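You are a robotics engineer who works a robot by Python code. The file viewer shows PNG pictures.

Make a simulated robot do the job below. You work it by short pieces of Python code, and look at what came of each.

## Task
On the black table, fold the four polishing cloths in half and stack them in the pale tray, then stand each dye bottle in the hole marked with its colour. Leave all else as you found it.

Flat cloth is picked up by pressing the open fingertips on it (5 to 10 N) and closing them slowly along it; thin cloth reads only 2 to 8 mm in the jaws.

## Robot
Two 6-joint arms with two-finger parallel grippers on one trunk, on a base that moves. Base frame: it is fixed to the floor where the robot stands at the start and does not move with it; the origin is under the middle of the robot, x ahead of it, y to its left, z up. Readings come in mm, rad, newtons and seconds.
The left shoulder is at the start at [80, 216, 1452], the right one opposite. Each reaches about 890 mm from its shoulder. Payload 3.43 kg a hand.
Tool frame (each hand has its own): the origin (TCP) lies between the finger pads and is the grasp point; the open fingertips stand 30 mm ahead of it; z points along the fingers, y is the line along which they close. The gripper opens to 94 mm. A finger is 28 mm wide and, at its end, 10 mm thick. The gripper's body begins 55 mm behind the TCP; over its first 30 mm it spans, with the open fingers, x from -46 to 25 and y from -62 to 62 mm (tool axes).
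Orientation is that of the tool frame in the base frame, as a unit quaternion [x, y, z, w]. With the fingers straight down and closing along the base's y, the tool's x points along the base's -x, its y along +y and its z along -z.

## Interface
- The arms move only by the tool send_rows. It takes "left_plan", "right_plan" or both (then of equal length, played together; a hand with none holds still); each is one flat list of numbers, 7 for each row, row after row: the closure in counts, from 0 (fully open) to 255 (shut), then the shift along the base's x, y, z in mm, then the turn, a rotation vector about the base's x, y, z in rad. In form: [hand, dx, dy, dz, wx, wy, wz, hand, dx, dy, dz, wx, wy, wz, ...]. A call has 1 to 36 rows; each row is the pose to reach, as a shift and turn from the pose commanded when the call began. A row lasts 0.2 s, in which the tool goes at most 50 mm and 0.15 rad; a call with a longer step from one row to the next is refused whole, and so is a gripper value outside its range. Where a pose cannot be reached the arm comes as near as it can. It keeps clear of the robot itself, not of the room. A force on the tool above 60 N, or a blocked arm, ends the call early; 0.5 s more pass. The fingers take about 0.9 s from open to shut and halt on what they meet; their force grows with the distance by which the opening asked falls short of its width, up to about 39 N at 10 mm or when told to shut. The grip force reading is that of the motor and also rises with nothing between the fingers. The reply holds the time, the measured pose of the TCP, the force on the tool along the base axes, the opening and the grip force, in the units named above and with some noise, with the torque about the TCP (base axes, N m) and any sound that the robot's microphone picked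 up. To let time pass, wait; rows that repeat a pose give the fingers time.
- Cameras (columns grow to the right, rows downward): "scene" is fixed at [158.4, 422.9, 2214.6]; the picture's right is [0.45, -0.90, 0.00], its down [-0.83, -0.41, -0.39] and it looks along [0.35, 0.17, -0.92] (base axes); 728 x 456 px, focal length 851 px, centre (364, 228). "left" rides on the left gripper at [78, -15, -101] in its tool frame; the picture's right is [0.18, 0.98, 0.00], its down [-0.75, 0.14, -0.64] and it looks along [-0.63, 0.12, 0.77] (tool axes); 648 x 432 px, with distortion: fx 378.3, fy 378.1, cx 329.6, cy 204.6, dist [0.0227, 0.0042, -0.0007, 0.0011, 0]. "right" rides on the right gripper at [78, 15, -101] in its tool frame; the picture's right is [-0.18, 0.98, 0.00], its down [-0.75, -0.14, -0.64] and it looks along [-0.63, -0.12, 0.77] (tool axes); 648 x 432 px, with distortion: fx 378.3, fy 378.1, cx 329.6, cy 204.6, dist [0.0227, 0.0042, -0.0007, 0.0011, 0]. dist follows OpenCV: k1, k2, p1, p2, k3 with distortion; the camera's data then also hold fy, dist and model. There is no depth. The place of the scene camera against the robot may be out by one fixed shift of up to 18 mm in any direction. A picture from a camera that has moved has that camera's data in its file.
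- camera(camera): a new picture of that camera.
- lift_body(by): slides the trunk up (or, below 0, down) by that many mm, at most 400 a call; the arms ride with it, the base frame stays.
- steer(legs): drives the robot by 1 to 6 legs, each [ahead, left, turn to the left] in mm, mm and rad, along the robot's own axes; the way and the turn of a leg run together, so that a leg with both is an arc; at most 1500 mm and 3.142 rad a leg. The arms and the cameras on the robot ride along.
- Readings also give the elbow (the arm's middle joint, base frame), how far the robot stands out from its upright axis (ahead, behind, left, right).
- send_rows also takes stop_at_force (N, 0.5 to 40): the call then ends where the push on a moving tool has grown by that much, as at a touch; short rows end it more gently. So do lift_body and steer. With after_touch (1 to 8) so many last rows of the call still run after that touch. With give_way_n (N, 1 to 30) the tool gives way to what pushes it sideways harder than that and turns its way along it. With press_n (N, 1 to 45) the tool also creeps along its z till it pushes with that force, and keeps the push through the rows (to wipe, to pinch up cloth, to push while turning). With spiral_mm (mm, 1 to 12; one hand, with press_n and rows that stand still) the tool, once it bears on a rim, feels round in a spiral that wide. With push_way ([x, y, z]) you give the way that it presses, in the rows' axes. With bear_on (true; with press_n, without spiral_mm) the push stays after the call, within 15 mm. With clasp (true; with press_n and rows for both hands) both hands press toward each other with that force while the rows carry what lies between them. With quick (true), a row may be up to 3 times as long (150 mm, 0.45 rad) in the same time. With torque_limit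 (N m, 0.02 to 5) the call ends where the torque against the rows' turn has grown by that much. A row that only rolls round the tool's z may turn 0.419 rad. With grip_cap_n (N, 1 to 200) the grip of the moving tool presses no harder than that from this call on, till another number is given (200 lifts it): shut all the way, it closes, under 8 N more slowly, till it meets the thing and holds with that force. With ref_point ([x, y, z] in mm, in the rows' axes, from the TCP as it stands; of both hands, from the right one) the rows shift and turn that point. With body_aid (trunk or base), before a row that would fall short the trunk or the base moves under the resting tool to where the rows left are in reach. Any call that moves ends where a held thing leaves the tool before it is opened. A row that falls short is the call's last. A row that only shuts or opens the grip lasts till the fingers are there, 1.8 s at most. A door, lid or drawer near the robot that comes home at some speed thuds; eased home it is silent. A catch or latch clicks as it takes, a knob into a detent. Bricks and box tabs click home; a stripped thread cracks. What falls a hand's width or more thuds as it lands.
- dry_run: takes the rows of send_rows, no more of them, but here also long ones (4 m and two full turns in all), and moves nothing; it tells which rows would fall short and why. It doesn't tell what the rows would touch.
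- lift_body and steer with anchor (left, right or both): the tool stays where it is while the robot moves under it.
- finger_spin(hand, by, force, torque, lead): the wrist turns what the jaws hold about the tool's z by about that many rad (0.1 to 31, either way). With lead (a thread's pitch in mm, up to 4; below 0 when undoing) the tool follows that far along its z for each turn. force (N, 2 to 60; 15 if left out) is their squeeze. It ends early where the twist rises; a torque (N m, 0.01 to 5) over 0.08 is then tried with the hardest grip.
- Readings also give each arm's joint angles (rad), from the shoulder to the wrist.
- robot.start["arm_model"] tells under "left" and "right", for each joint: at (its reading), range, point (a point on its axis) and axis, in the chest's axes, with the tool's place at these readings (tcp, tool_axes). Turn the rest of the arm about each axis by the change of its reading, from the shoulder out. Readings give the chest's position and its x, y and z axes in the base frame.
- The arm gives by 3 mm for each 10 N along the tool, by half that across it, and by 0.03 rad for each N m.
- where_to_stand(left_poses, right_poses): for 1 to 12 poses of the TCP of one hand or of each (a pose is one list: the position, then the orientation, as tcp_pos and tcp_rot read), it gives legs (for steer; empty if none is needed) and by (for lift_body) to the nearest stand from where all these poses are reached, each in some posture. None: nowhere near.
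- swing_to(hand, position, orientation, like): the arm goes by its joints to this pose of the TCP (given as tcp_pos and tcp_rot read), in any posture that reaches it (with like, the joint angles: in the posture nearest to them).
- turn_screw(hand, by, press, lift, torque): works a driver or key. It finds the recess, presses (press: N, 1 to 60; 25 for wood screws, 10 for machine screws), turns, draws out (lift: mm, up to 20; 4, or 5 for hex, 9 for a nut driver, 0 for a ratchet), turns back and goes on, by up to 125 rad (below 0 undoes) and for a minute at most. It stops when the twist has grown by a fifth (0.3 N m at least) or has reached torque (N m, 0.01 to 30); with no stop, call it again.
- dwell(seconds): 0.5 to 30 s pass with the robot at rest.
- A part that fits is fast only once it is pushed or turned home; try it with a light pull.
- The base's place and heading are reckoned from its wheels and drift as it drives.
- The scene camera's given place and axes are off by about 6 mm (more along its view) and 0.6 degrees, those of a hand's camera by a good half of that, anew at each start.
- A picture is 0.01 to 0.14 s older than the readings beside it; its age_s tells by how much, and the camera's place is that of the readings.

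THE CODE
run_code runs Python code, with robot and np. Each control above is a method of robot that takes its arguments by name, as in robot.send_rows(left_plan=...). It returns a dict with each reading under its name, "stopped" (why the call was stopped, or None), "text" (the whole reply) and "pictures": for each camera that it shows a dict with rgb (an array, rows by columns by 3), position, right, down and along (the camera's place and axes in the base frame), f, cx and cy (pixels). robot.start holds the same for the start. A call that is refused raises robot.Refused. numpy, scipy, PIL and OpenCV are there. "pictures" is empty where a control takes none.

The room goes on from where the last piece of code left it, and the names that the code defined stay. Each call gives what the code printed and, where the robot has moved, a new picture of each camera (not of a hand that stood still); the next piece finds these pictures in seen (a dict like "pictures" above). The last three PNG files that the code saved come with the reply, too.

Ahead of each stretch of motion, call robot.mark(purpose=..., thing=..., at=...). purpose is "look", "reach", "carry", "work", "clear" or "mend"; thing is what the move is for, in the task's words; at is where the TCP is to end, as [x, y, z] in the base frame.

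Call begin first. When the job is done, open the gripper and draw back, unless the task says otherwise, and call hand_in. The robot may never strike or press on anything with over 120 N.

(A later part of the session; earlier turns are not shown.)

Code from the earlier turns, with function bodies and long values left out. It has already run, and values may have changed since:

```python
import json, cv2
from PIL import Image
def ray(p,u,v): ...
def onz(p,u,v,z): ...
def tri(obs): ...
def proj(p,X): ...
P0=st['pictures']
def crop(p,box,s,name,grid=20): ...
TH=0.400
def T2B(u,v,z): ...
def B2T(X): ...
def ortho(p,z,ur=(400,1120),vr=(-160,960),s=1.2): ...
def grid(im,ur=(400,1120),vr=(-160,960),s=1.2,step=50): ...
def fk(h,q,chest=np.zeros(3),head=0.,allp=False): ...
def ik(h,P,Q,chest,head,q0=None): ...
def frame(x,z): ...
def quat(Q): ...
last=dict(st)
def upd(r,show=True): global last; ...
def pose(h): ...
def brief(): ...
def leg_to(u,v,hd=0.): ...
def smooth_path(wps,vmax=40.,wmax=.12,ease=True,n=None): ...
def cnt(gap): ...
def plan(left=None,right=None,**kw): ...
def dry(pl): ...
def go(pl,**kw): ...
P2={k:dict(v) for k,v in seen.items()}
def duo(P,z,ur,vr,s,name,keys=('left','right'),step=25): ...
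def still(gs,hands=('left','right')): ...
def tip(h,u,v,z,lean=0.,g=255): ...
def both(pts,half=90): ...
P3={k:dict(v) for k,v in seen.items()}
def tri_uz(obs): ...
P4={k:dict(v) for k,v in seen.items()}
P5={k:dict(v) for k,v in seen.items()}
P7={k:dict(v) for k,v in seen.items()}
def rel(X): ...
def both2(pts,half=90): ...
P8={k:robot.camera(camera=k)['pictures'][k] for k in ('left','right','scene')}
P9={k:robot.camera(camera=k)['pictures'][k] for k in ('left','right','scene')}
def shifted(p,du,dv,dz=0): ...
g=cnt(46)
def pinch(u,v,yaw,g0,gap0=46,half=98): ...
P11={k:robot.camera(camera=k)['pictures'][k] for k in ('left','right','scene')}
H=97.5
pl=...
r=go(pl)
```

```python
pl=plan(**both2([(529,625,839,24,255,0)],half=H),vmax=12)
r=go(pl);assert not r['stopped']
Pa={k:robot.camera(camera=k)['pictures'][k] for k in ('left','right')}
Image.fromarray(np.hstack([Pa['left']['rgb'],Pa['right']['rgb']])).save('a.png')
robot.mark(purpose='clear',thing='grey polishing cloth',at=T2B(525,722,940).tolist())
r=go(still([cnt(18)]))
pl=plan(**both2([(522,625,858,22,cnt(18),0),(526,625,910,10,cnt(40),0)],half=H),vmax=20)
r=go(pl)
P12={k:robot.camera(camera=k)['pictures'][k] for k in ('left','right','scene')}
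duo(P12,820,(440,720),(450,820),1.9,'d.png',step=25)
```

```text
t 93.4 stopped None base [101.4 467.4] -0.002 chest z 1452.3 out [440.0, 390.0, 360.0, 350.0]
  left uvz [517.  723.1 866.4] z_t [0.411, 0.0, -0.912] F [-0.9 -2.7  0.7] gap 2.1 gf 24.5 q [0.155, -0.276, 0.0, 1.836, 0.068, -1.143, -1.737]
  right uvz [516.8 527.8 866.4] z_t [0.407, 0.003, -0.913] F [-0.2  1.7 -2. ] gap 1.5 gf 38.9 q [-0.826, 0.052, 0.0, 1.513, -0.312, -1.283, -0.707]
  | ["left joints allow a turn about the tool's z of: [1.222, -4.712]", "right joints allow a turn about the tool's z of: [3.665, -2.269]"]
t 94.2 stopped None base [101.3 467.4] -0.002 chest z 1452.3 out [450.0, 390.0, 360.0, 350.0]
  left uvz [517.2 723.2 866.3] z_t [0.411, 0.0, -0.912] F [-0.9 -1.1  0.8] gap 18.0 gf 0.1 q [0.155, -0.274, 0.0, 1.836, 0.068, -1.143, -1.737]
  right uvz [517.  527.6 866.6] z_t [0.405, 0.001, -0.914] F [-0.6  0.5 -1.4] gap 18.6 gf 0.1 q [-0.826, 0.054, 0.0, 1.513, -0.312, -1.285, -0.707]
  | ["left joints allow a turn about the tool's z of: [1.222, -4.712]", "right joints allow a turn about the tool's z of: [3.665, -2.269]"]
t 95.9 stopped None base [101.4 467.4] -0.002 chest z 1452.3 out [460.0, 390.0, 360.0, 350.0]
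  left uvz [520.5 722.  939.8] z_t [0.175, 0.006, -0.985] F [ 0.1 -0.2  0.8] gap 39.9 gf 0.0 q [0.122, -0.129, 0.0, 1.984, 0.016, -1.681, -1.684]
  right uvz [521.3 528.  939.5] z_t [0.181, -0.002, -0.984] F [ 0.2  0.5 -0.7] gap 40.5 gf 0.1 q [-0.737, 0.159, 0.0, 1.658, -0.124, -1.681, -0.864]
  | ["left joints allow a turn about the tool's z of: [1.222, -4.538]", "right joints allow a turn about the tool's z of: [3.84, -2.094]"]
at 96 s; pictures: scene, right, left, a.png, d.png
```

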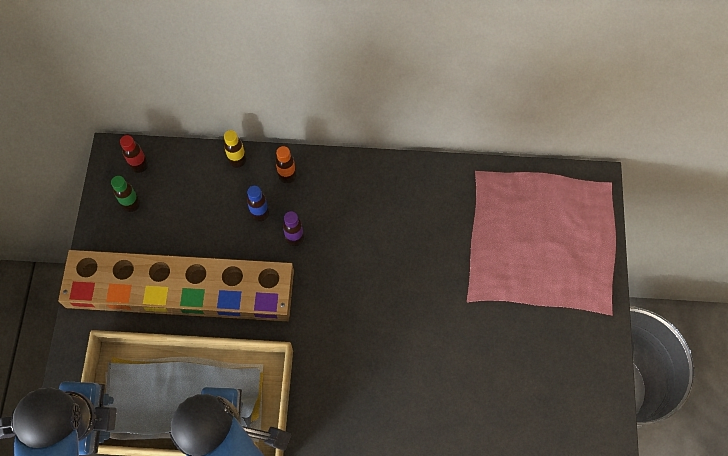

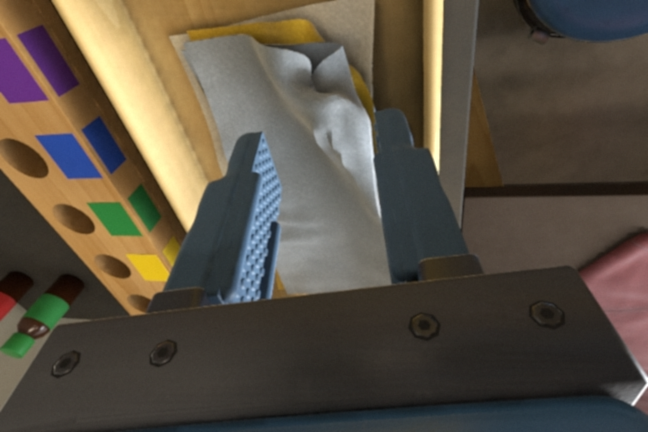

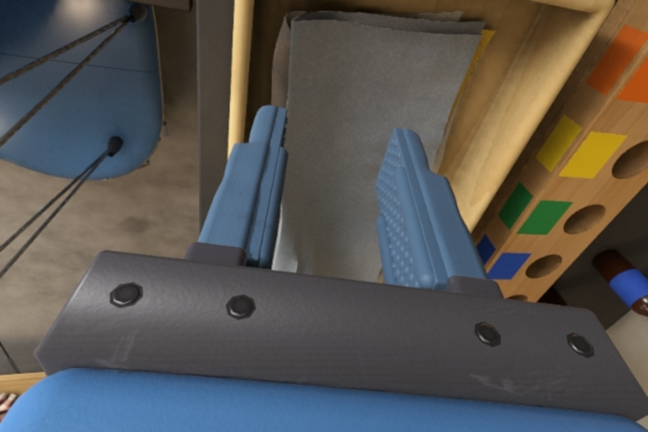

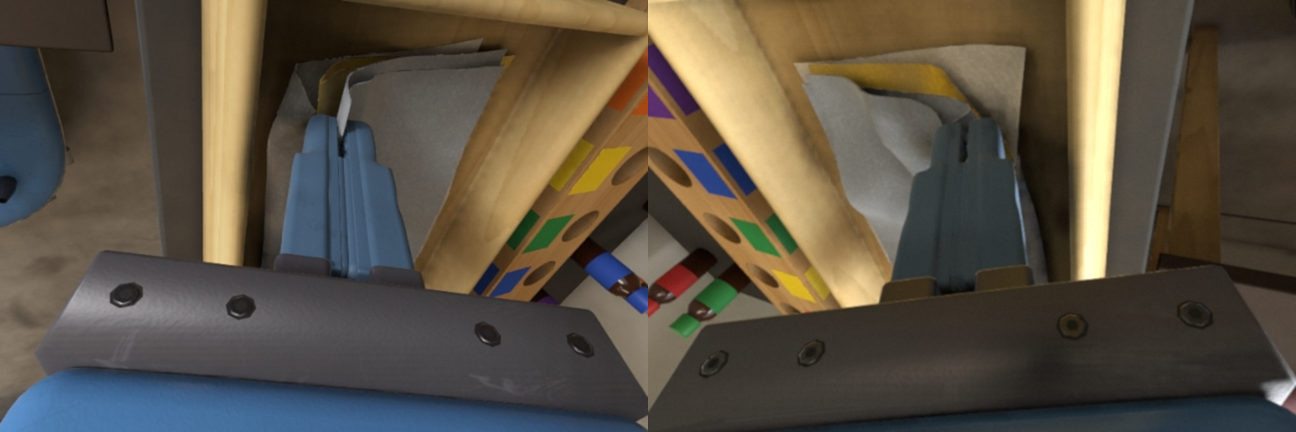

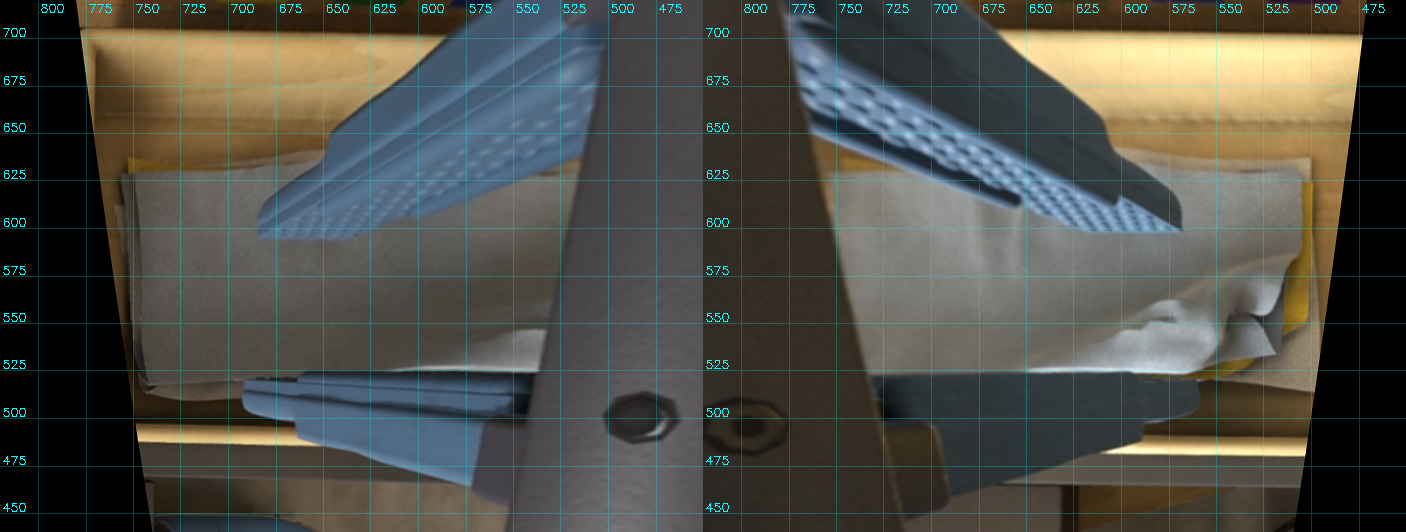

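```python
crop(P12['right'],(160,0,400,300),3,'a.png',20)
crop(Pa['right'],(130,30,400,290),3,'b.png',20)
crop(P12['scene'],(60,320,310,456),5,'c.png',20)
for k in ('left','right'): print(k,B2T(P12[k]['position']),B2T(Pa[k]['position']),B2T(P11[k]['position']))
```

```text
left [ 489.4  798.7 1037.1] [463.1 800.3 952.5] [ 660.4  637.5 1119.6]
right [ 489.3  450.6 1036.3] [463.  450.  952.5] [ 656.1  287.8 1121. ]
at 96 s; pictures: a.png, b.png, c.png
```

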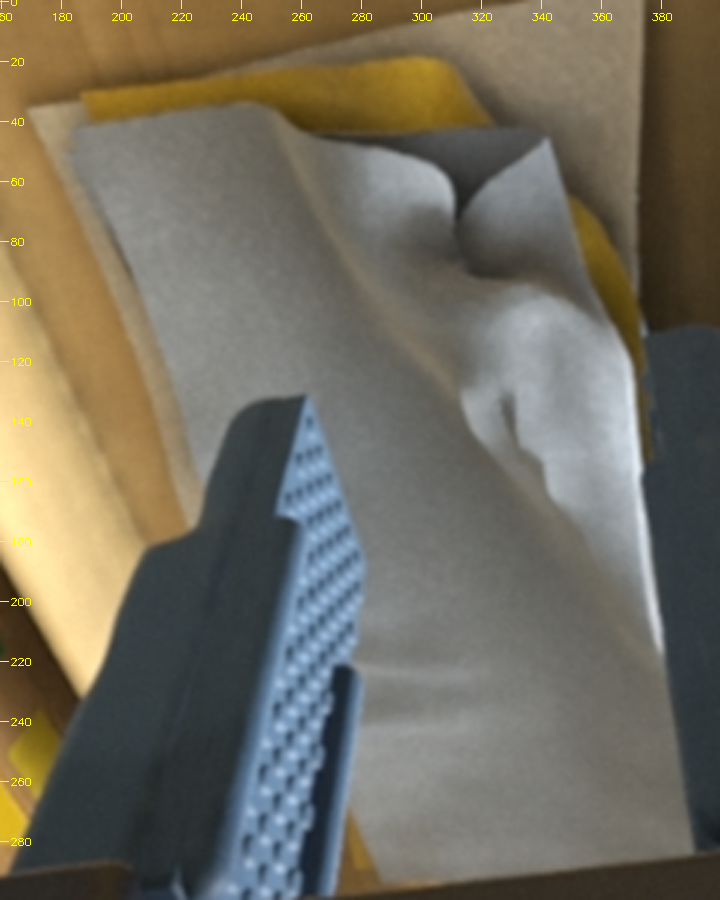

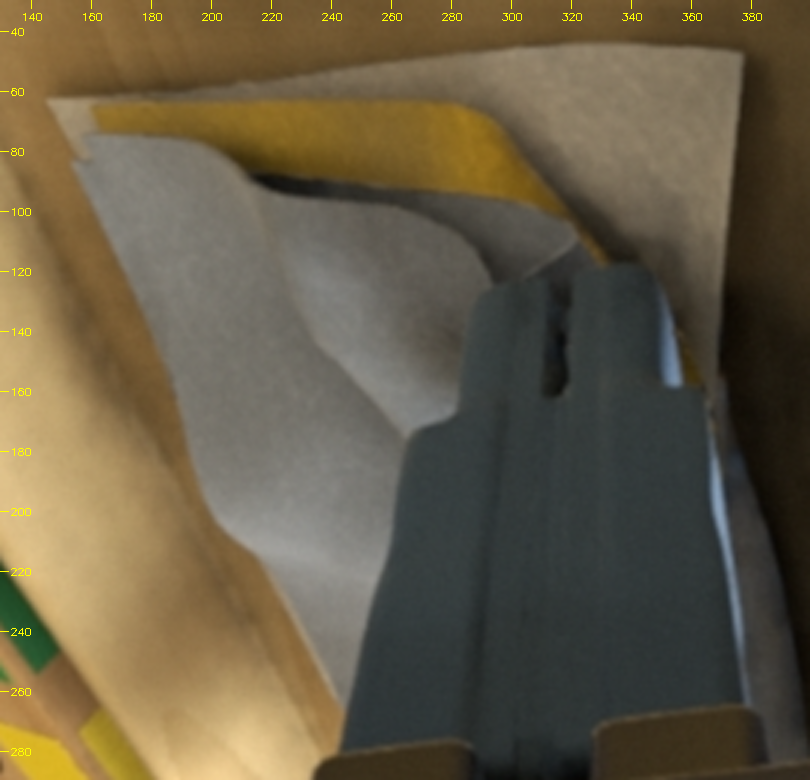

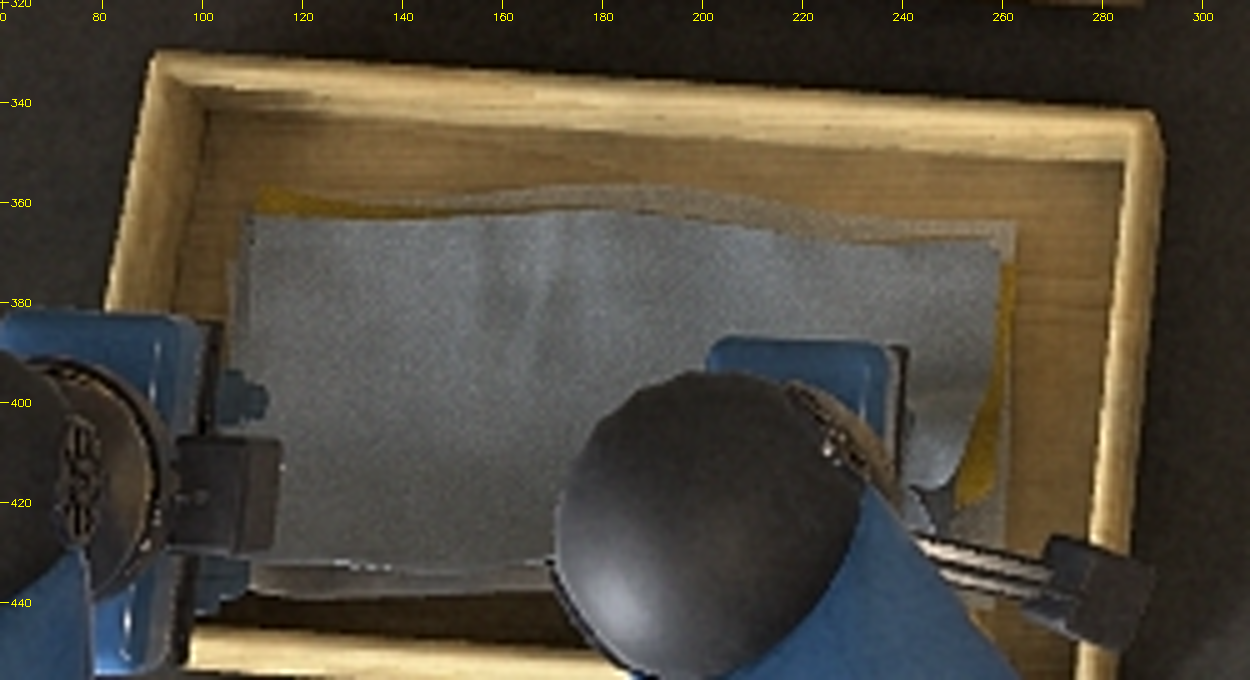

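```python
Sx=shifted(P12['scene'],-1,-10)
for n,a,b in [('white corner',(169,35.5),(262,364)),('grey corner',(184,42),(259,369)),('notch',(312,68),(243,418)),('yellow bump',(307,20),(257,419)),('grey crease end',(342,46),(247,427))]:
    x,e=tri([(P12['right'],*a),(Sx,*b)]);print(n,B2T(x),np.round(e,1))
for n,a,b in [('white corner',(169,35.5),(145.5,62.5)),('grey corner',(184,42),(160,74)),('yellow corner',(186,30),(160,64))]:
    x,e=tri([(P12['right'],*a),(Pa['right'],*b)]);print(n,B2T(x),np.round(e,1))
```

```text
white corner [636.5 504.4 819.4] [3.8 3.8]
grey corner [627.8 508.6 820.4] [3.6 3.6]
notch [545.5 524.8 837.1] [3.8 3.8]
yellow bump [544.8 502.1 833.8] [3.3 3.3]
grey crease end [534.1 522.  811.4] [1.7 1.7]
white corner [640.5 502.1 814.3] [0.3 0.3]
grey corner [630.2 506.4 817.6] [0.7 0.7]
yellow corner [624.2 500.  819.8] [1.1 1.1]
at 96 s; pictures: none, as the robot has not moved
```

```python
print('leg foot',[B2T(onz(P12['right'],*p,0)) for p in [(503,186),(470,188)]],[B2T(onz(P9['right'],*p,0)) for p in [(496,178)]])
print('floor/wall',[B2T(onz(P12['right'],*p,0)) for p in [(560,183),(640,181)]])
# bench edge as seen by the left camera from several stands
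def tri_vz(obs):
    A=[];b=[]
    for p,x,y in obs:
        o,d=ray(p,x,y);o=B2T(o);d=B2T(d);n=np.array([d[2],-d[1]]);n/=np.linalg.norm(n);A.append(n);b.append(n@o[[1,2]])
    return np.linalg.lstsq(np.array(A),np.array(b),rcond=None)[0]
print('bench v,z',tri_vz([(P0['right'],80,107),(P2['left'],50,240),(P3['left'],50,260),(P4['left'],20,322),(P8['left'],20,309)]))
for z in (600,700,800): print(z,B2T(onz(P3['left'],237,241,z)),B2T(onz(P3['left'],257,241,z)),B2T(onz(P3['left'],50,260,z)),B2T(onz(P0['right'],80,107,z)))
crop(P3['left'],(0,200,300,400),4,'a.png',20)
```

```text
leg foot [array([ 254.7, 1275.5,    0. ]), array([ 353.6, 1279.4,    0. ])] [array([ 245.4, 1262. ,    0. ])]
floor/wall [array([  94.7, 1270.9,    0. ]), array([-110.4, 1273.6,    0. ])]
bench v,z [-783.9  200. ]
600 [ 612. -323.  600.] [ 648.7 -325.9  600. ] [ 319.2 -343.9  600. ] [ 388.4 -445.4  600. ]
700 [ 601.4 -217.3  700. ] [ 630.6 -219.6  700. ] [ 367.9 -233.9  700. ] [ 387.2 -360.3  700. ]
800 [ 590.7 -111.5  800. ] [ 612.5 -113.2  800. ] [ 416.5 -123.9  800. ] [ 386.  -275.2  800. ]
at 96 s; pictures: a.png
```

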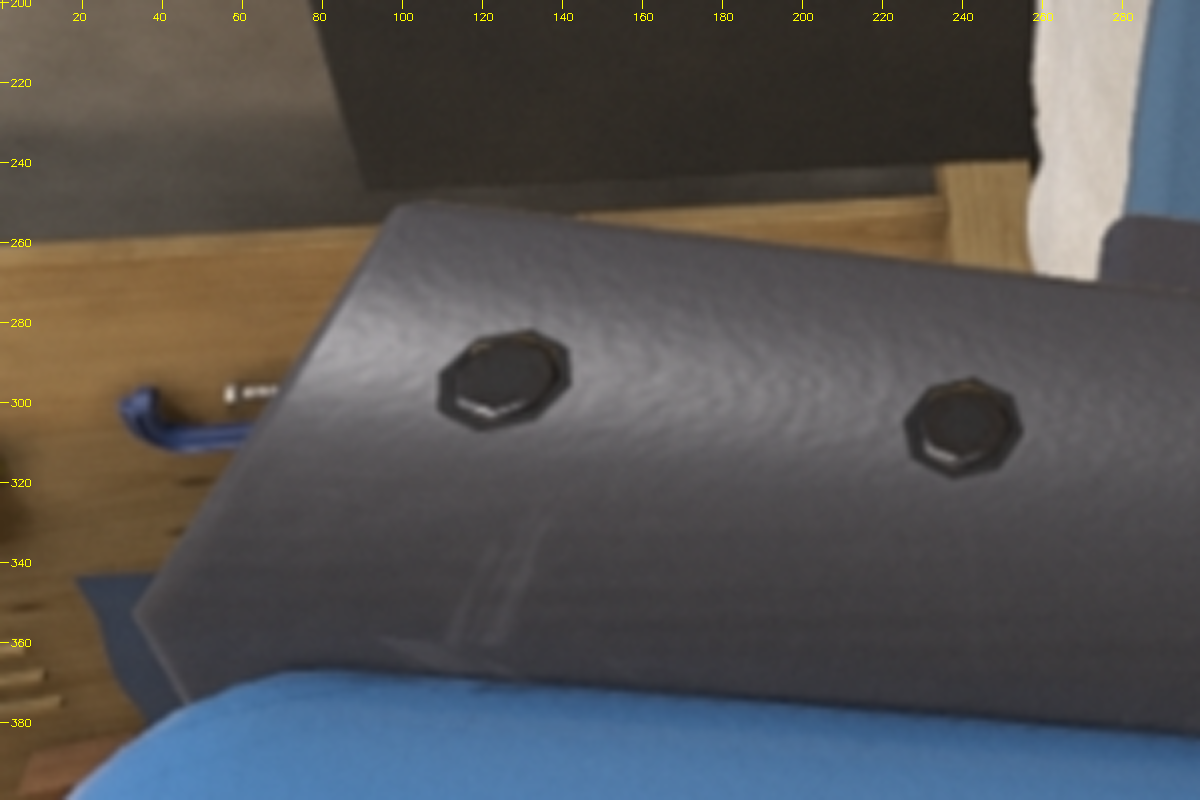

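```python
def bright(p,gam=.55):
    return (255*(p['rgb']/255.)**gam).astype(np.uint8)
ims=[cv2.resize(bright(p)[0:330,448:648],None,fx=2.2,fy=2.2,interpolation=cv2.INTER_CUBIC) for p in (Pa['right'],P12['right'],P7['right'])]
Image.fromarray(np.hstack(ims)).save('a.png')
crop(bright(P0['right']),(280,0,460,120),5,'b.png',20)
print([B2T(onz(Pa['right'],*p,0)) for p in [(540,28),(570,28)]])
for z in (0,100,200,400,600): print(z,[B2T(onz(Pa['right'],*p,z)) for p in [(570,28),(573,260)]],[B2T(onz(P12['right'],*p,z)) for p in [(472,80),(503,184)]])
```

```text
[array([450.7, 765.7,   0. ]), array([396.1, 769.6,   0. ])]
0 [array([396.1, 769.6,   0. ]), array([ 257.9, 1457.1,    0. ])] [array([368.4, 909.4,   0. ]), array([ 255.5, 1267.3,    0. ])]
100 [array([403.1, 736.1, 100. ]), array([ 279.5, 1351.3,  100. ])] [array([380. , 865.2, 100. ]), array([ 278.1, 1188.5,  100. ])]
200 [array([410.1, 702.5, 200. ]), array([ 301. , 1245.6,  200. ])] [array([391.7, 820.9, 200. ]), array([ 300.6, 1109.7,  200. ])]
400 [array([424.2, 635.4, 400. ]), array([ 344.1, 1034.2,  400. ])] [array([415. , 732.3, 400. ]), array([345.7, 952.1, 400. ])]
600 [array([438.2, 568.3, 600. ]), array([387.1, 822.7, 600. ])] [array([438.4, 643.8, 600. ]), array([390.9, 794.5, 600. ])]
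at 96 s; pictures: a.png, b.png
```

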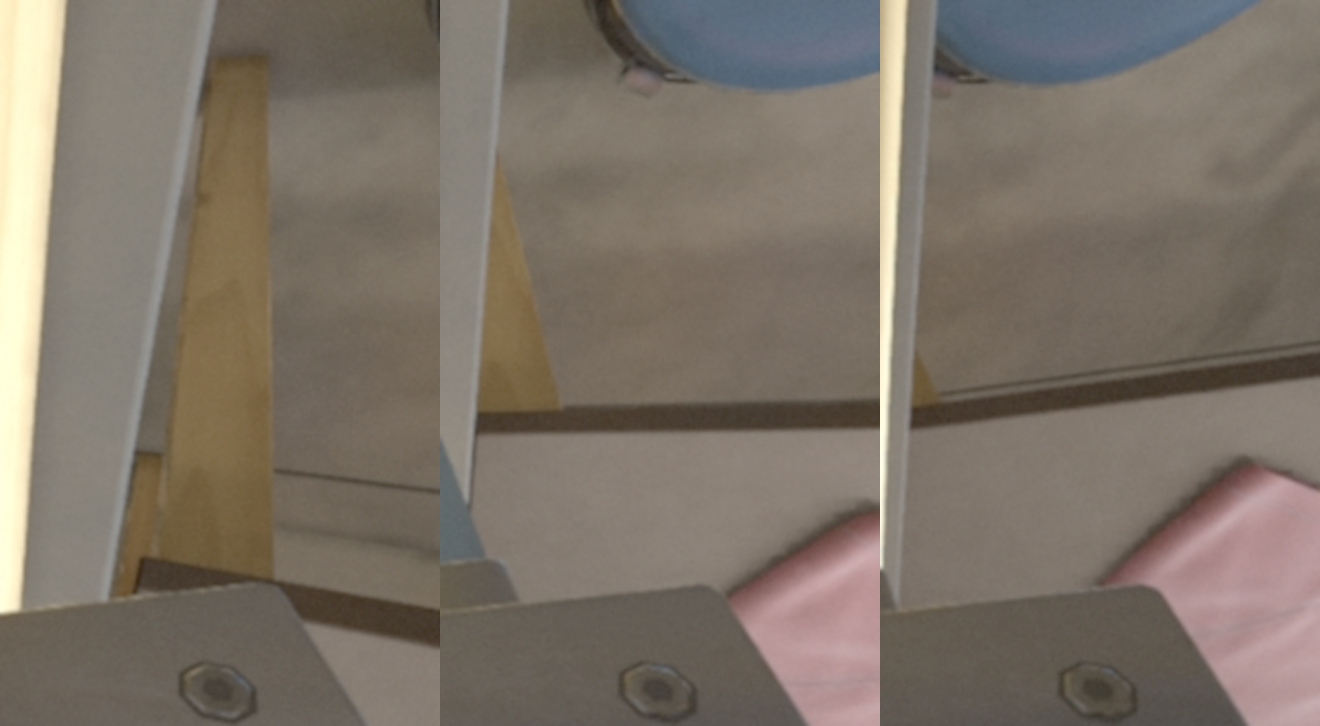

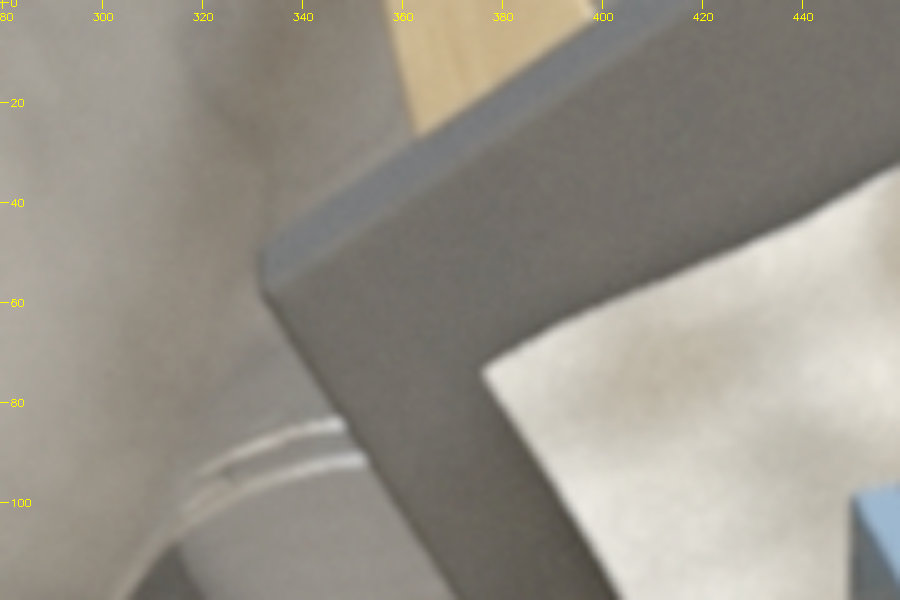

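```python
print('side table top edge v,z',tri_vz([(P12['right'],560,193),(P7['right'],560,182),(Pa['right'],600,281),(P5['right'],630,218)]))
print('caster',[rel(onz(P12['right'],541,37,z)) for z in (20,60,150)],[rel(onz(P12['left'],163,135,z)) for z in (50,150,280)])
for u0,v0,hd,cz in [(195,100,-.04,1215),(195,80,-.04,1235),(195,60,-.04,1250),(195,60,0,1235),(195,40,0,1250)]:
    ch=T2B(u0,v0,cz);o=[]
    for z,l in ((800,0),(870,18)):
        w=both2([(898,30,z,l,0,-.042)],half=113)
        for h in ('left','right'):
            P,Q,_=w[h][0];q,e=ik(h,P,Q,ch,TH+hd,last[h+'_joint angles']);o.append((round(e),round(q[1],2),round(q[3],2),round(q[5],2)))
    print(u0,v0,hd,cz,[tuple(float(x) for x in t) for t in o])
```

```text
side table top edge v,z [719.8 715.5]
caster [array([121.6, 345.4,  20. ]), array([132.1, 331.2,  60. ]), array([155.7, 299.2, 150. ])] [array([ 198.3, -271.3,   50. ]), array([ 217.5, -210.2,  150. ]), array([ 242.3, -130.7,  280. ])]
195 100 -0.04 1215 [(0.0, 0.99, 0.67, -1.65), (0.0, 0.91, 0.82, -1.73), (0.0, 0.75, 1.31, -1.76), (0.0, 0.71, 1.4, -1.79)]
195 80 -0.04 1235 [(0.0, 0.96, 0.65, -1.61), (0.0, 0.92, 0.74, -1.66), (0.0, 0.71, 1.32, -1.72), (0.0, 0.69, 1.36, -1.74)]
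195 60 -0.04 1250 [(0.0, 0.94, 0.65, -1.59), (0.0, 0.93, 0.66, -1.59), (0.0, 0.68, 1.32, -1.7), (0.0, 0.68, 1.33, -1.7)]
195 60 0 1235 [(0.0, 0.99, 0.59, -1.58), (0.0, 0.88, 0.81, -1.69), (0.0, 0.73, 1.29, -1.71), (0.0, 0.67, 1.4, -1.76)]
195 40 0 1250 [(0.0, 0.98, 0.57, -1.55), (0.0, 0.9, 0.73, -1.63), (0.0, 0.7, 1.3, -1.68), (0.0, 0.66, 1.36, -1.72)]
at 96 s; pictures: none, as the robot has not moved
```

```python
robot.mark(purpose='reach',thing='pink polishing cloth',at=T2B(901,143,831).tolist())
pl=plan(**both2([(600,570,985,14,g,0),(790,440,1078,20,g,0)],half=113),vmax=45);r=dry(pl)
assert 'every row' in r['text']
r=go(pl)
r=upd(robot.steer(legs=[leg_to(192,72,-.03)]))
assert not r['stopped']
r=upd(robot.lift_body(by=-210))
P13={k:robot.camera(camera=k)['pictures'][k] for k in ('left','right','scene')}
duo(P13,803,(730,1070),(-140,200),2.1,'d.png',step=25)
```

```text
rows 11 every row is in reach
t 98.6 stopped None base [101.3 467.4] -0.002 chest z 1452.3 out [720.0, 390.0, 340.0, 350.0]
  left uvz [ 779.6  552.7 1106.7] z_t [0.341, -0.001, -0.94] F [-0.5 -0.7  0.1] gap 44.7 gf 0.1 q [-0.241, 0.644, 0.0, 1.412, -0.084, -1.717, -1.353]
  right uvz [ 779.5  326.1 1106.2] z_t [0.339, 0.006, -0.941] F [-0.1  2.2 -1. ] gap 44.4 gf 0.0 q [-0.138, 0.618, 0.0, 1.456, -0.04, -1.73, -1.452]
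  | ["left joints allow a turn about the tool's z of: [1.571, -4.363]", "right joints allow a turn about the tool's z of: [4.363, -1.571]"]
t 101.3 stopped None base [190.9  79.3] -0.033 chest z 1452.3 out [720.0, 400.0, 350.0, 330.0]
  left uvz [ 871.5  146.1 1106.1] z_t [0.34, -0.015, -0.94] F [-0.1 -0.3  0.7] gap 44.7 gf 0.1 q [-0.236, 0.642, 0.0, 1.412, -0.077, -1.716, -1.354]
  right uvz [ 865.1  -81.3 1106.6] z_t [0.339, -0.006, -0.941] F [ 0.3  1.1 -1. ] gap 44.4 gf 0.0 q [-0.14, 0.618, 0.0, 1.457, -0.04, -1.73, -1.452]
t 104.5 stopped None base [190.9  79.3] -0.033 chest z 1242.5 out [720.0, 400.0, 350.0, 330.0]
  left uvz [871.2 143.1 896.7] z_t [0.339, -0.013, -0.941] F [-0.3 -0.4  0.2] gap 44.7 gf 0.0 q [-0.237, 0.642, 0.0, 1.414, -0.079, -1.717, -1.354]
  right uvz [865.2 -84.  896.5] z_t [0.34, -0.004, -0.941] F [-0.3  0.2 -1.5] gap 44.4 gf 0.0 q [-0.14, 0.618, 0.0, 1.457, -0.042, -1.731, -1.452]
at 104 s; pictures: scene, right, left, d.png
```

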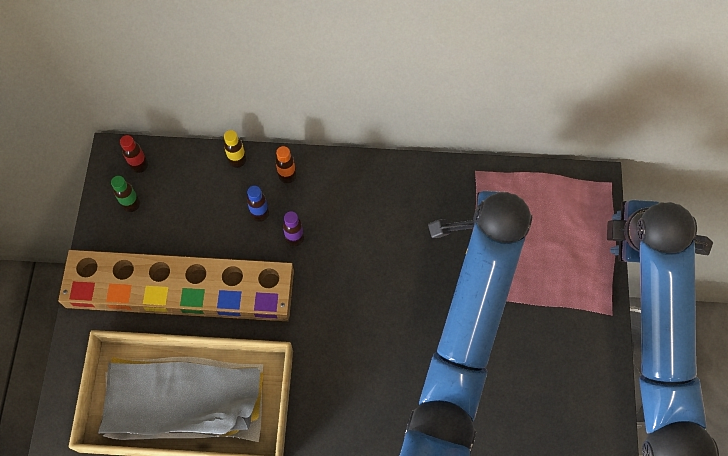

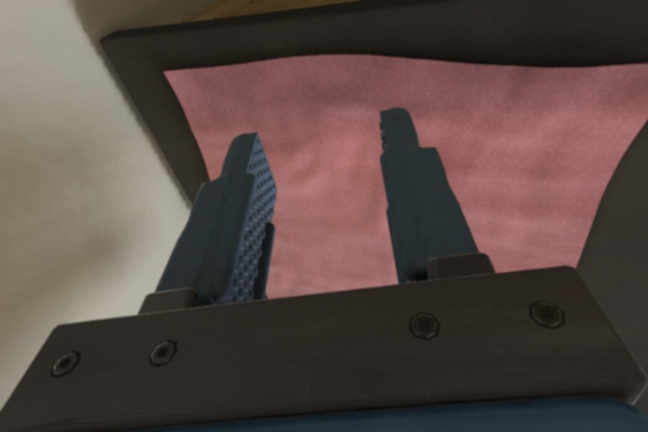

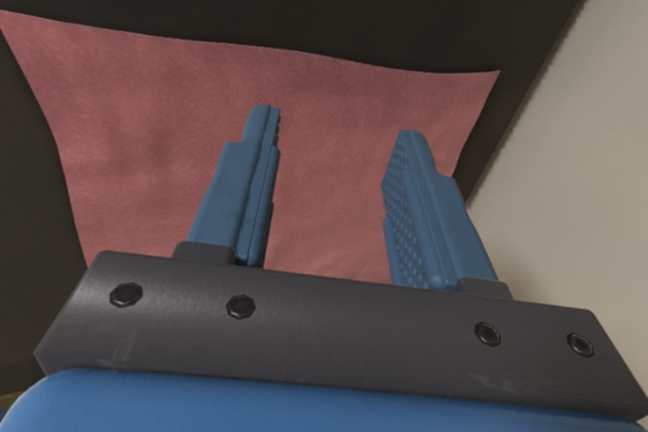

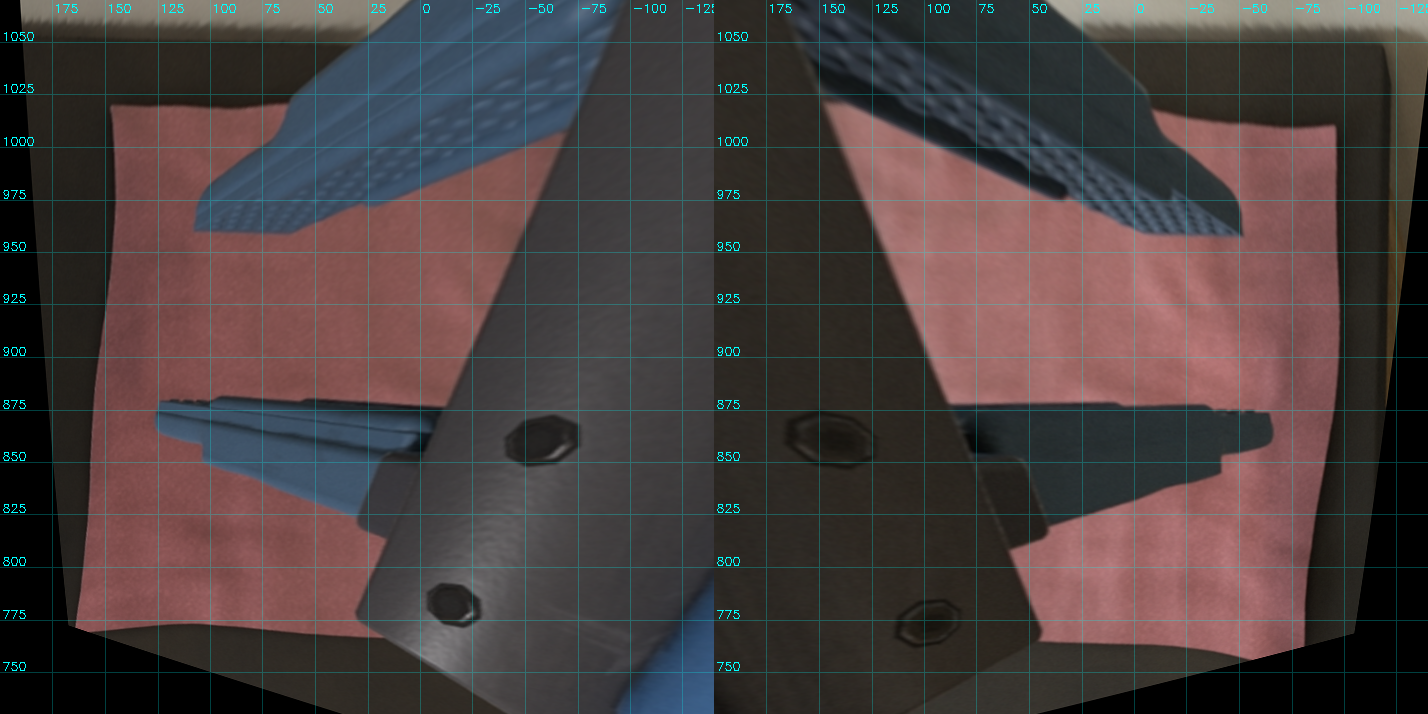

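```python
crop(P13['scene'],(60,320,310,456),5,'c.png',20)
r=pinch(890.5,28.5,-.055,g,half=112)
```

```text
rows 7 every row is in reach
t 106.2 stopped None base [190.8  79.4] -0.033 chest z 1242.5 out [750.0, 400.0, 350.0, 330.0]
  left uvz [897.4 140.5 832.3] z_t [0.001, 0.003, -1.0] F [-0.6 -0.5  1.7] gap 44.7 gf 0.1 q [-0.206, 0.972, 0.0, 0.616, -0.002, -1.588, -1.386]
  right uvz [884.7 -83.6 832.1] z_t [0.003, -0.001, -1.0] F [ 1.  -0.1 -0.1] gap 44.4 gf 0.1 q [-0.124, 0.887, 0.0, 0.784, 0.0, -1.67, -1.428]
  | ["left joints allow a turn about the tool's z of: [1.571, -4.363]", "right joints allow a turn about the tool's z of: [4.363, -1.571]"]
t 107.7 stopped None base [190.9  79.3] -0.033 chest z 1242.5 out [750.0, 400.0, 350.0, 330.0]
  left uvz [897.2 140.5 831.7] z_t [0.002, 0.001, -1.0] F [0.4 0.2 5.3] gap 44.7 gf 0.2 q [-0.206, 0.979, 0.0, 0.599, -0.002, -1.578, -1.386]
  right uvz [884.8 -83.6 831.4] z_t [0.003, -0.001, -1.0] F [-0.4 -0.8  9.1] gap 44.4 gf 0.2 q [-0.124, 0.894, 0.0, 0.768, 0.0, -1.66, -1.428]
  | ["left joints allow a turn about the tool's z of: [1.571, -4.363]", "right joints allow a turn about the tool's z of: [4.363, -1.571]"]
t 115.9 stopped None base [190.9  79.3] -0.033 chest z 1242.5 out [750.0, 400.0, 350.0, 330.0]
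  left uvz [896.3 140.5 831.6] z_t [0.003, 0.002, -1.0] F [-1.7  0.3  7.4] gap 0.0 gf 9.4 q [-0.206, 0.974, 0.0, 0.606, -0.002, -1.578, -1.386]
  right uvz [884.2 -83.1 831.3] z_t [0.001, -0.002, -1.0] F [-0.6 -0.4  7.9] gap 0.0 gf 9.1 q [-0.124, 0.894, 0.0, 0.764, -0.002, -1.658, -1.428]
  | ["left joints allow a turn about the tool's z of: [1.571, -4.363]", "right joints allow a turn about the tool's z of: [4.363, -1.571]"]
at 116 s; pictures: scene, right, left, c.png
```

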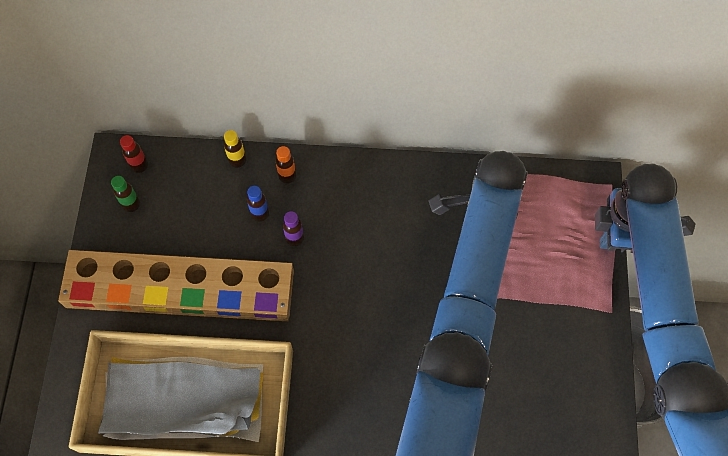

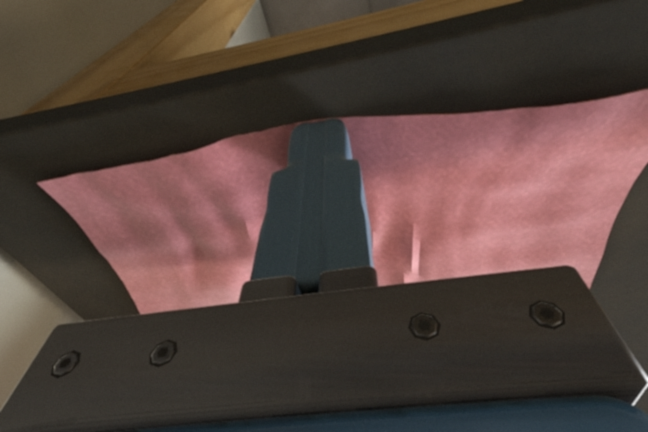

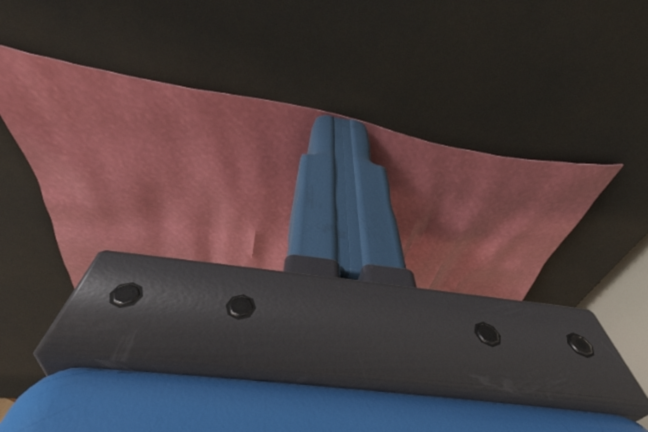

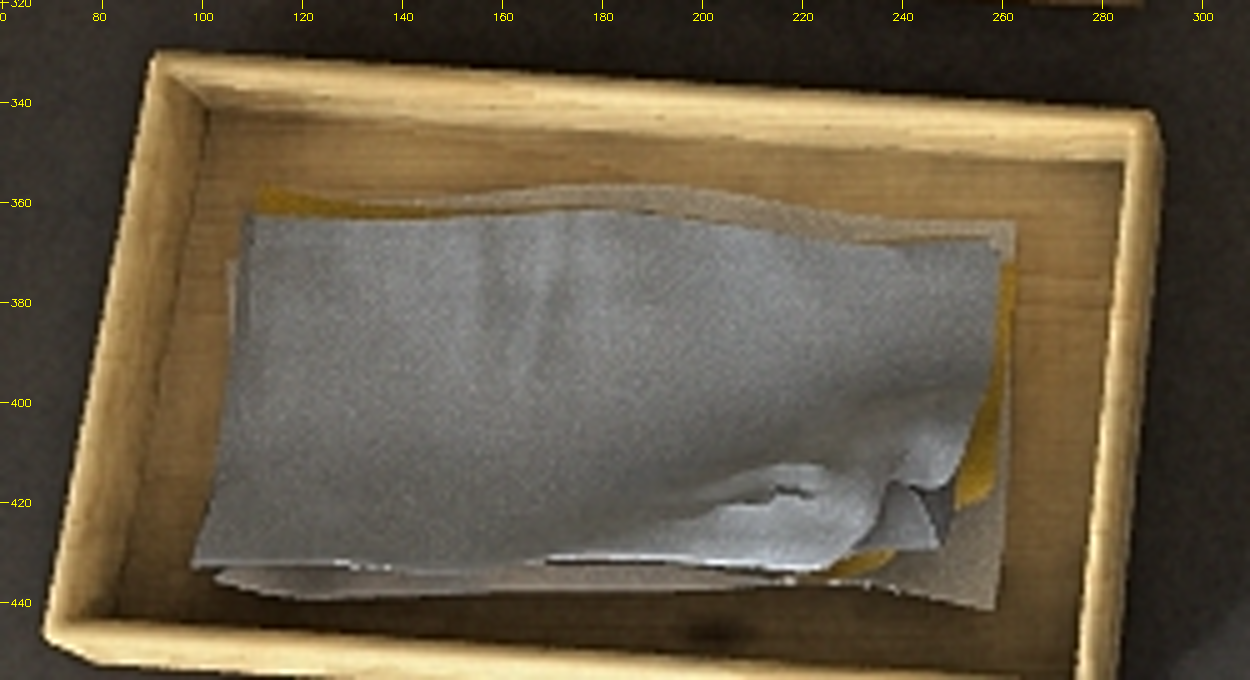

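```python
robot.mark(purpose='mend',thing='pink polishing cloth',at=T2B(896,123,831).tolist())
g=cnt(50)
pl=plan(**both2([(890.5,28.5,815,0,255,-.055)],half=112),vmax=15)
pl2=both2([(890.5,28.5,822,0,g,-.055)],half=95)
w=both2([(890.5,28.5,814,0,255,-.055)],half=111)
pl=plan(left=w['left']+pl2['left'],right=w['right']+pl2['right'],vmax=8)
r=go(pl)
P14={k:robot.camera(camera=k)['pictures'][k] for k in ('left','right','scene')}
duo(P14,802,(730,1070),(-140,200),2.1,'d.png',step=25)
```

```text
t 117.5 stopped None base [190.9  79.3] -0.033 chest z 1242.4 out [760.0, 400.0, 350.0, 330.0]
  left uvz [896.5 123.4 847.8] z_t [-0.007, 0.003, -1.0] F [-0.4  0.8  2. ] gap 49.8 gf 0.0 q [-0.232, 0.998, 0.0, 0.613, 0.0, -1.618, -1.368]
  right uvz [885.6 -66.8 846.5] z_t [-0.001, 0.002, -1.0] F [ 0.5 -0.  -1.5] gap 50.4 gf 0.0 q [-0.15, 0.902, 0.0, 0.801, 0.002, -1.702, -1.395]
  | ["left joints allow a turn about the tool's z of: [1.571, -4.363]", "right joints allow a turn about the tool's z of: [4.363, -1.571]"]
at 117 s; pictures: scene, right, left, d.png
```

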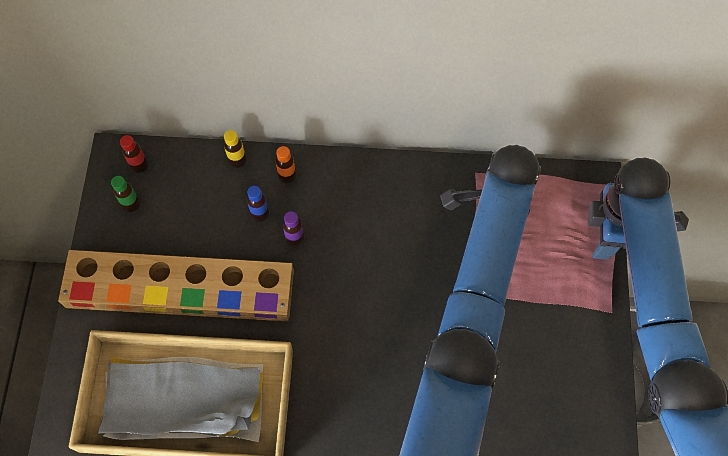

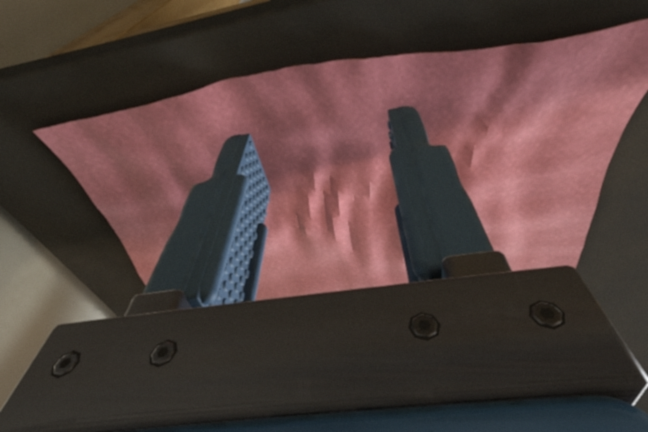

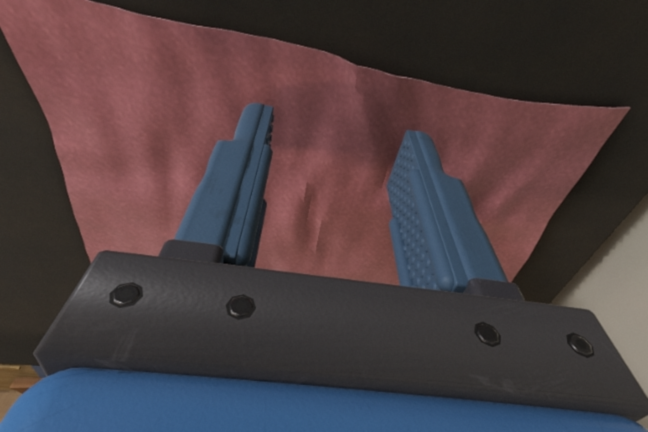

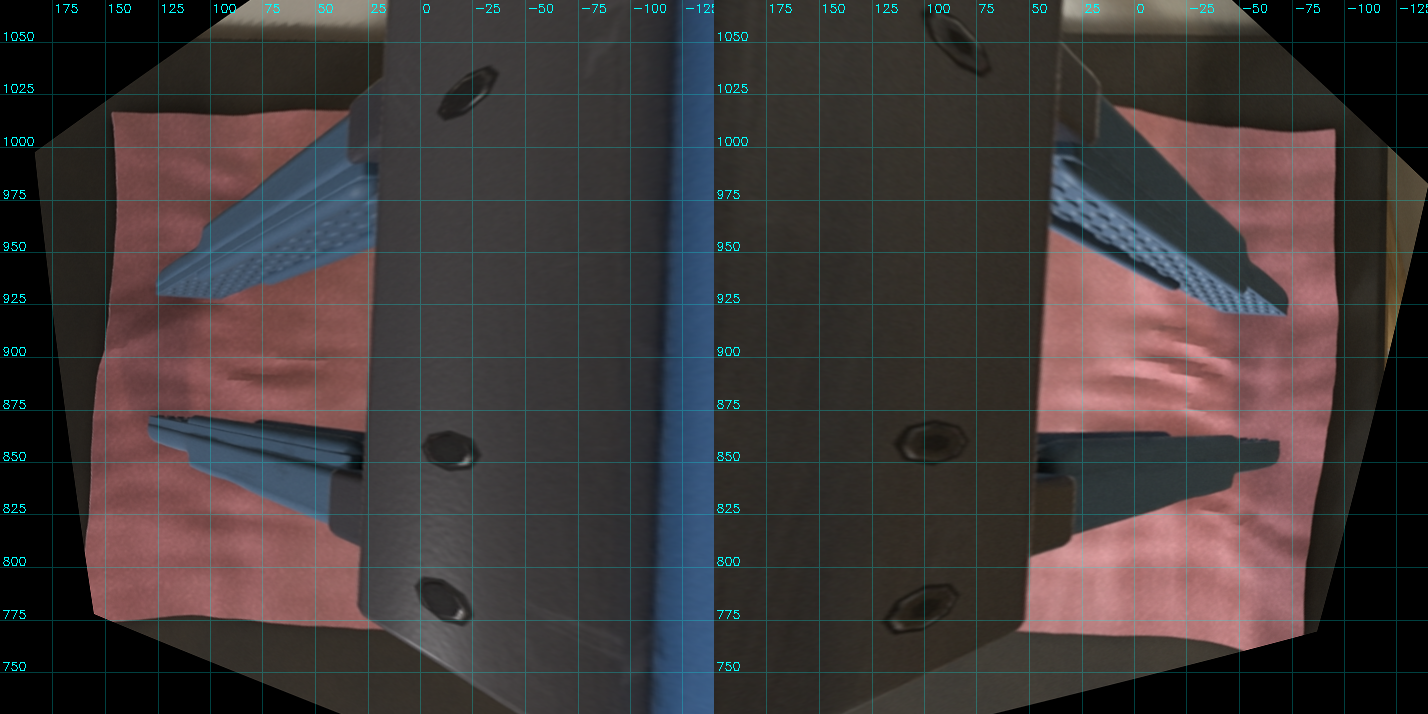

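```python
pl=plan(**both2([(891,28.5,802.5,0,g,-.055)],half=95),vmax=15)
r=go(pl)
r=go(still([g]*6),press_n=8)
r=go(still([cnt(x) for x in (43,36,29,22,15,8,0,0)]),press_n=8)
```

```text
t 118.6 stopped None base [190.9  79.3] -0.033 chest z 1242.4 out [750.0, 400.0, 350.0, 330.0]
  left uvz [896.5 123.4 832.5] z_t [0.001, -0.006, -1.0] F [0.1 0.3 1.3] gap 49.8 gf 0.0 q [-0.229, 0.993, 0.0, 0.574, 0.005, -1.566, -1.37]
  right uvz [886.  -65.9 832.7] z_t [0.001, 0.003, -1.0] F [ 0.6 -0.1 -0.4] gap 50.4 gf 0.1 q [-0.15, 0.904, 0.0, 0.752, 0.003, -1.656, -1.393]
  | ["left joints allow a turn about the tool's z of: [1.571, -4.363]", "right joints allow a turn about the tool's z of: [4.363, -1.571]"]
t 120.1 stopped None base [190.9  79.3] -0.033 chest z 1242.5 out [750.0, 400.0, 350.0, 330.0]
  left uvz [896.2 123.6 831.7] z_t [0.002, -0.003, -1.0] F [0.2 0.7 6.5] gap 49.8 gf 0.1 q [-0.23, 1.0, 0.0, 0.557, 0.003, -1.553, -1.363]
  right uvz [886.  -65.8 831.3] z_t [0.0, 0.0, -1.0] F [ 1.  -0.4  9.2] gap 50.1 gf 0.0 q [-0.15, 0.911, 0.0, 0.733, 0.0, -1.644, -1.393]
  | ["left joints allow a turn about the tool's z of: [1.571, -4.363]", "right joints allow a turn about the tool's z of: [4.363, -1.571]"]
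t 128.2 stopped None base [190.9  79.3] -0.033 chest z 1242.5 out [750.0, 400.0, 350.0, 330.0]
  left uvz [895.5 123.  831.6] z_t [0.007, -0.003, -1.0] F [-2.2  0.1  7.4] gap 1.8 gf 39.1 q [-0.232, 0.997, 0.0, 0.56, 0.002, -1.552, -1.363]
  right uvz [885.7 -65.6 831.3] z_t [0.004, -0.002, -1.0] F [-0.1  1.1  9.4] gap 2.1 gf 20.9 q [-0.152, 0.911, 0.0, 0.73, -0.002, -1.639, -1.395]
  | ["left joints allow a turn about the tool's z of: [1.571, -4.363]", "right joints allow a turn about the tool's z of: [4.363, -1.571]"]
at 128 s; pictures: scene, right, left
```

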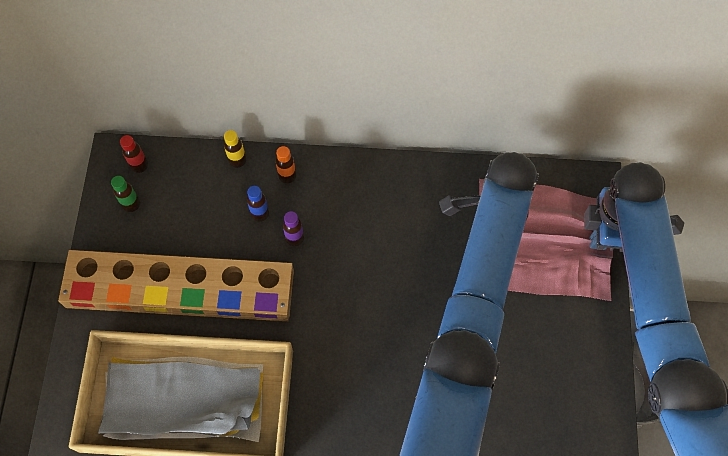

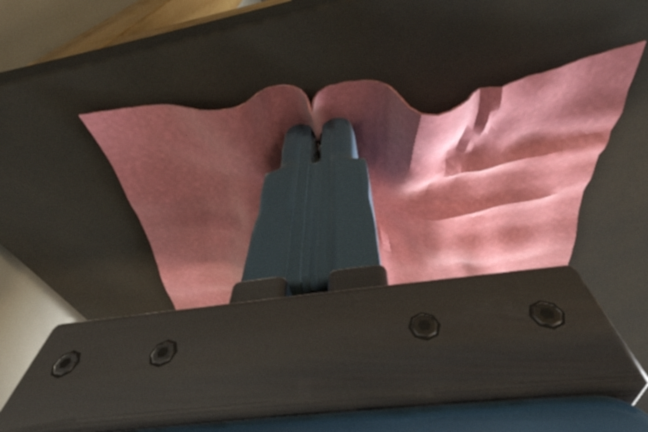

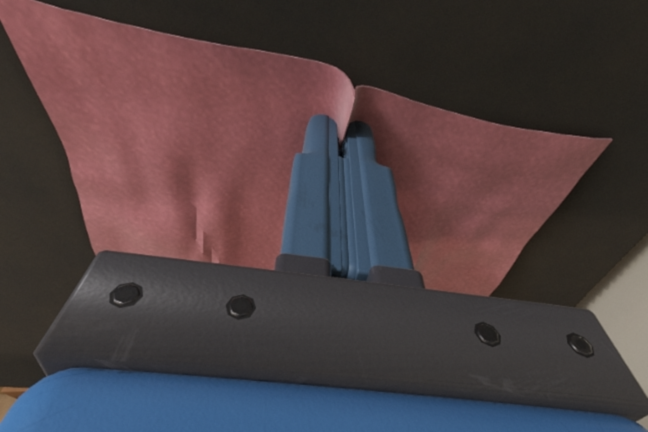

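```python
robot.mark(purpose='work',thing='pink polishing cloth',at=T2B(896,123,1041).tolist())
r=upd(robot.lift_body(by=210))
```

```text
t 131.3 stopped None base [190.9  79.3] -0.033 chest z 1452.1 out [750.0, 400.0, 350.0, 330.0]
  left uvz [ 897.   122.7 1036.3] z_t [0.006, -0.006, -1.0] F [-0.5 -1.4  0.6] gap 1.8 gf 39.3 q [-0.23, 0.993, 0.0, 0.557, 0.005, -1.543, -1.365]
  right uvz [ 886.4  -66.3 1034.4] z_t [-0.001, -0.003, -1.0] F [-1.1  1.3 -0.8] gap 2.1 gf 20.5 q [-0.152, 0.906, 0.0, 0.724, -0.002, -1.632, -1.393]
at 131 s; pictures: scene, right, left
```

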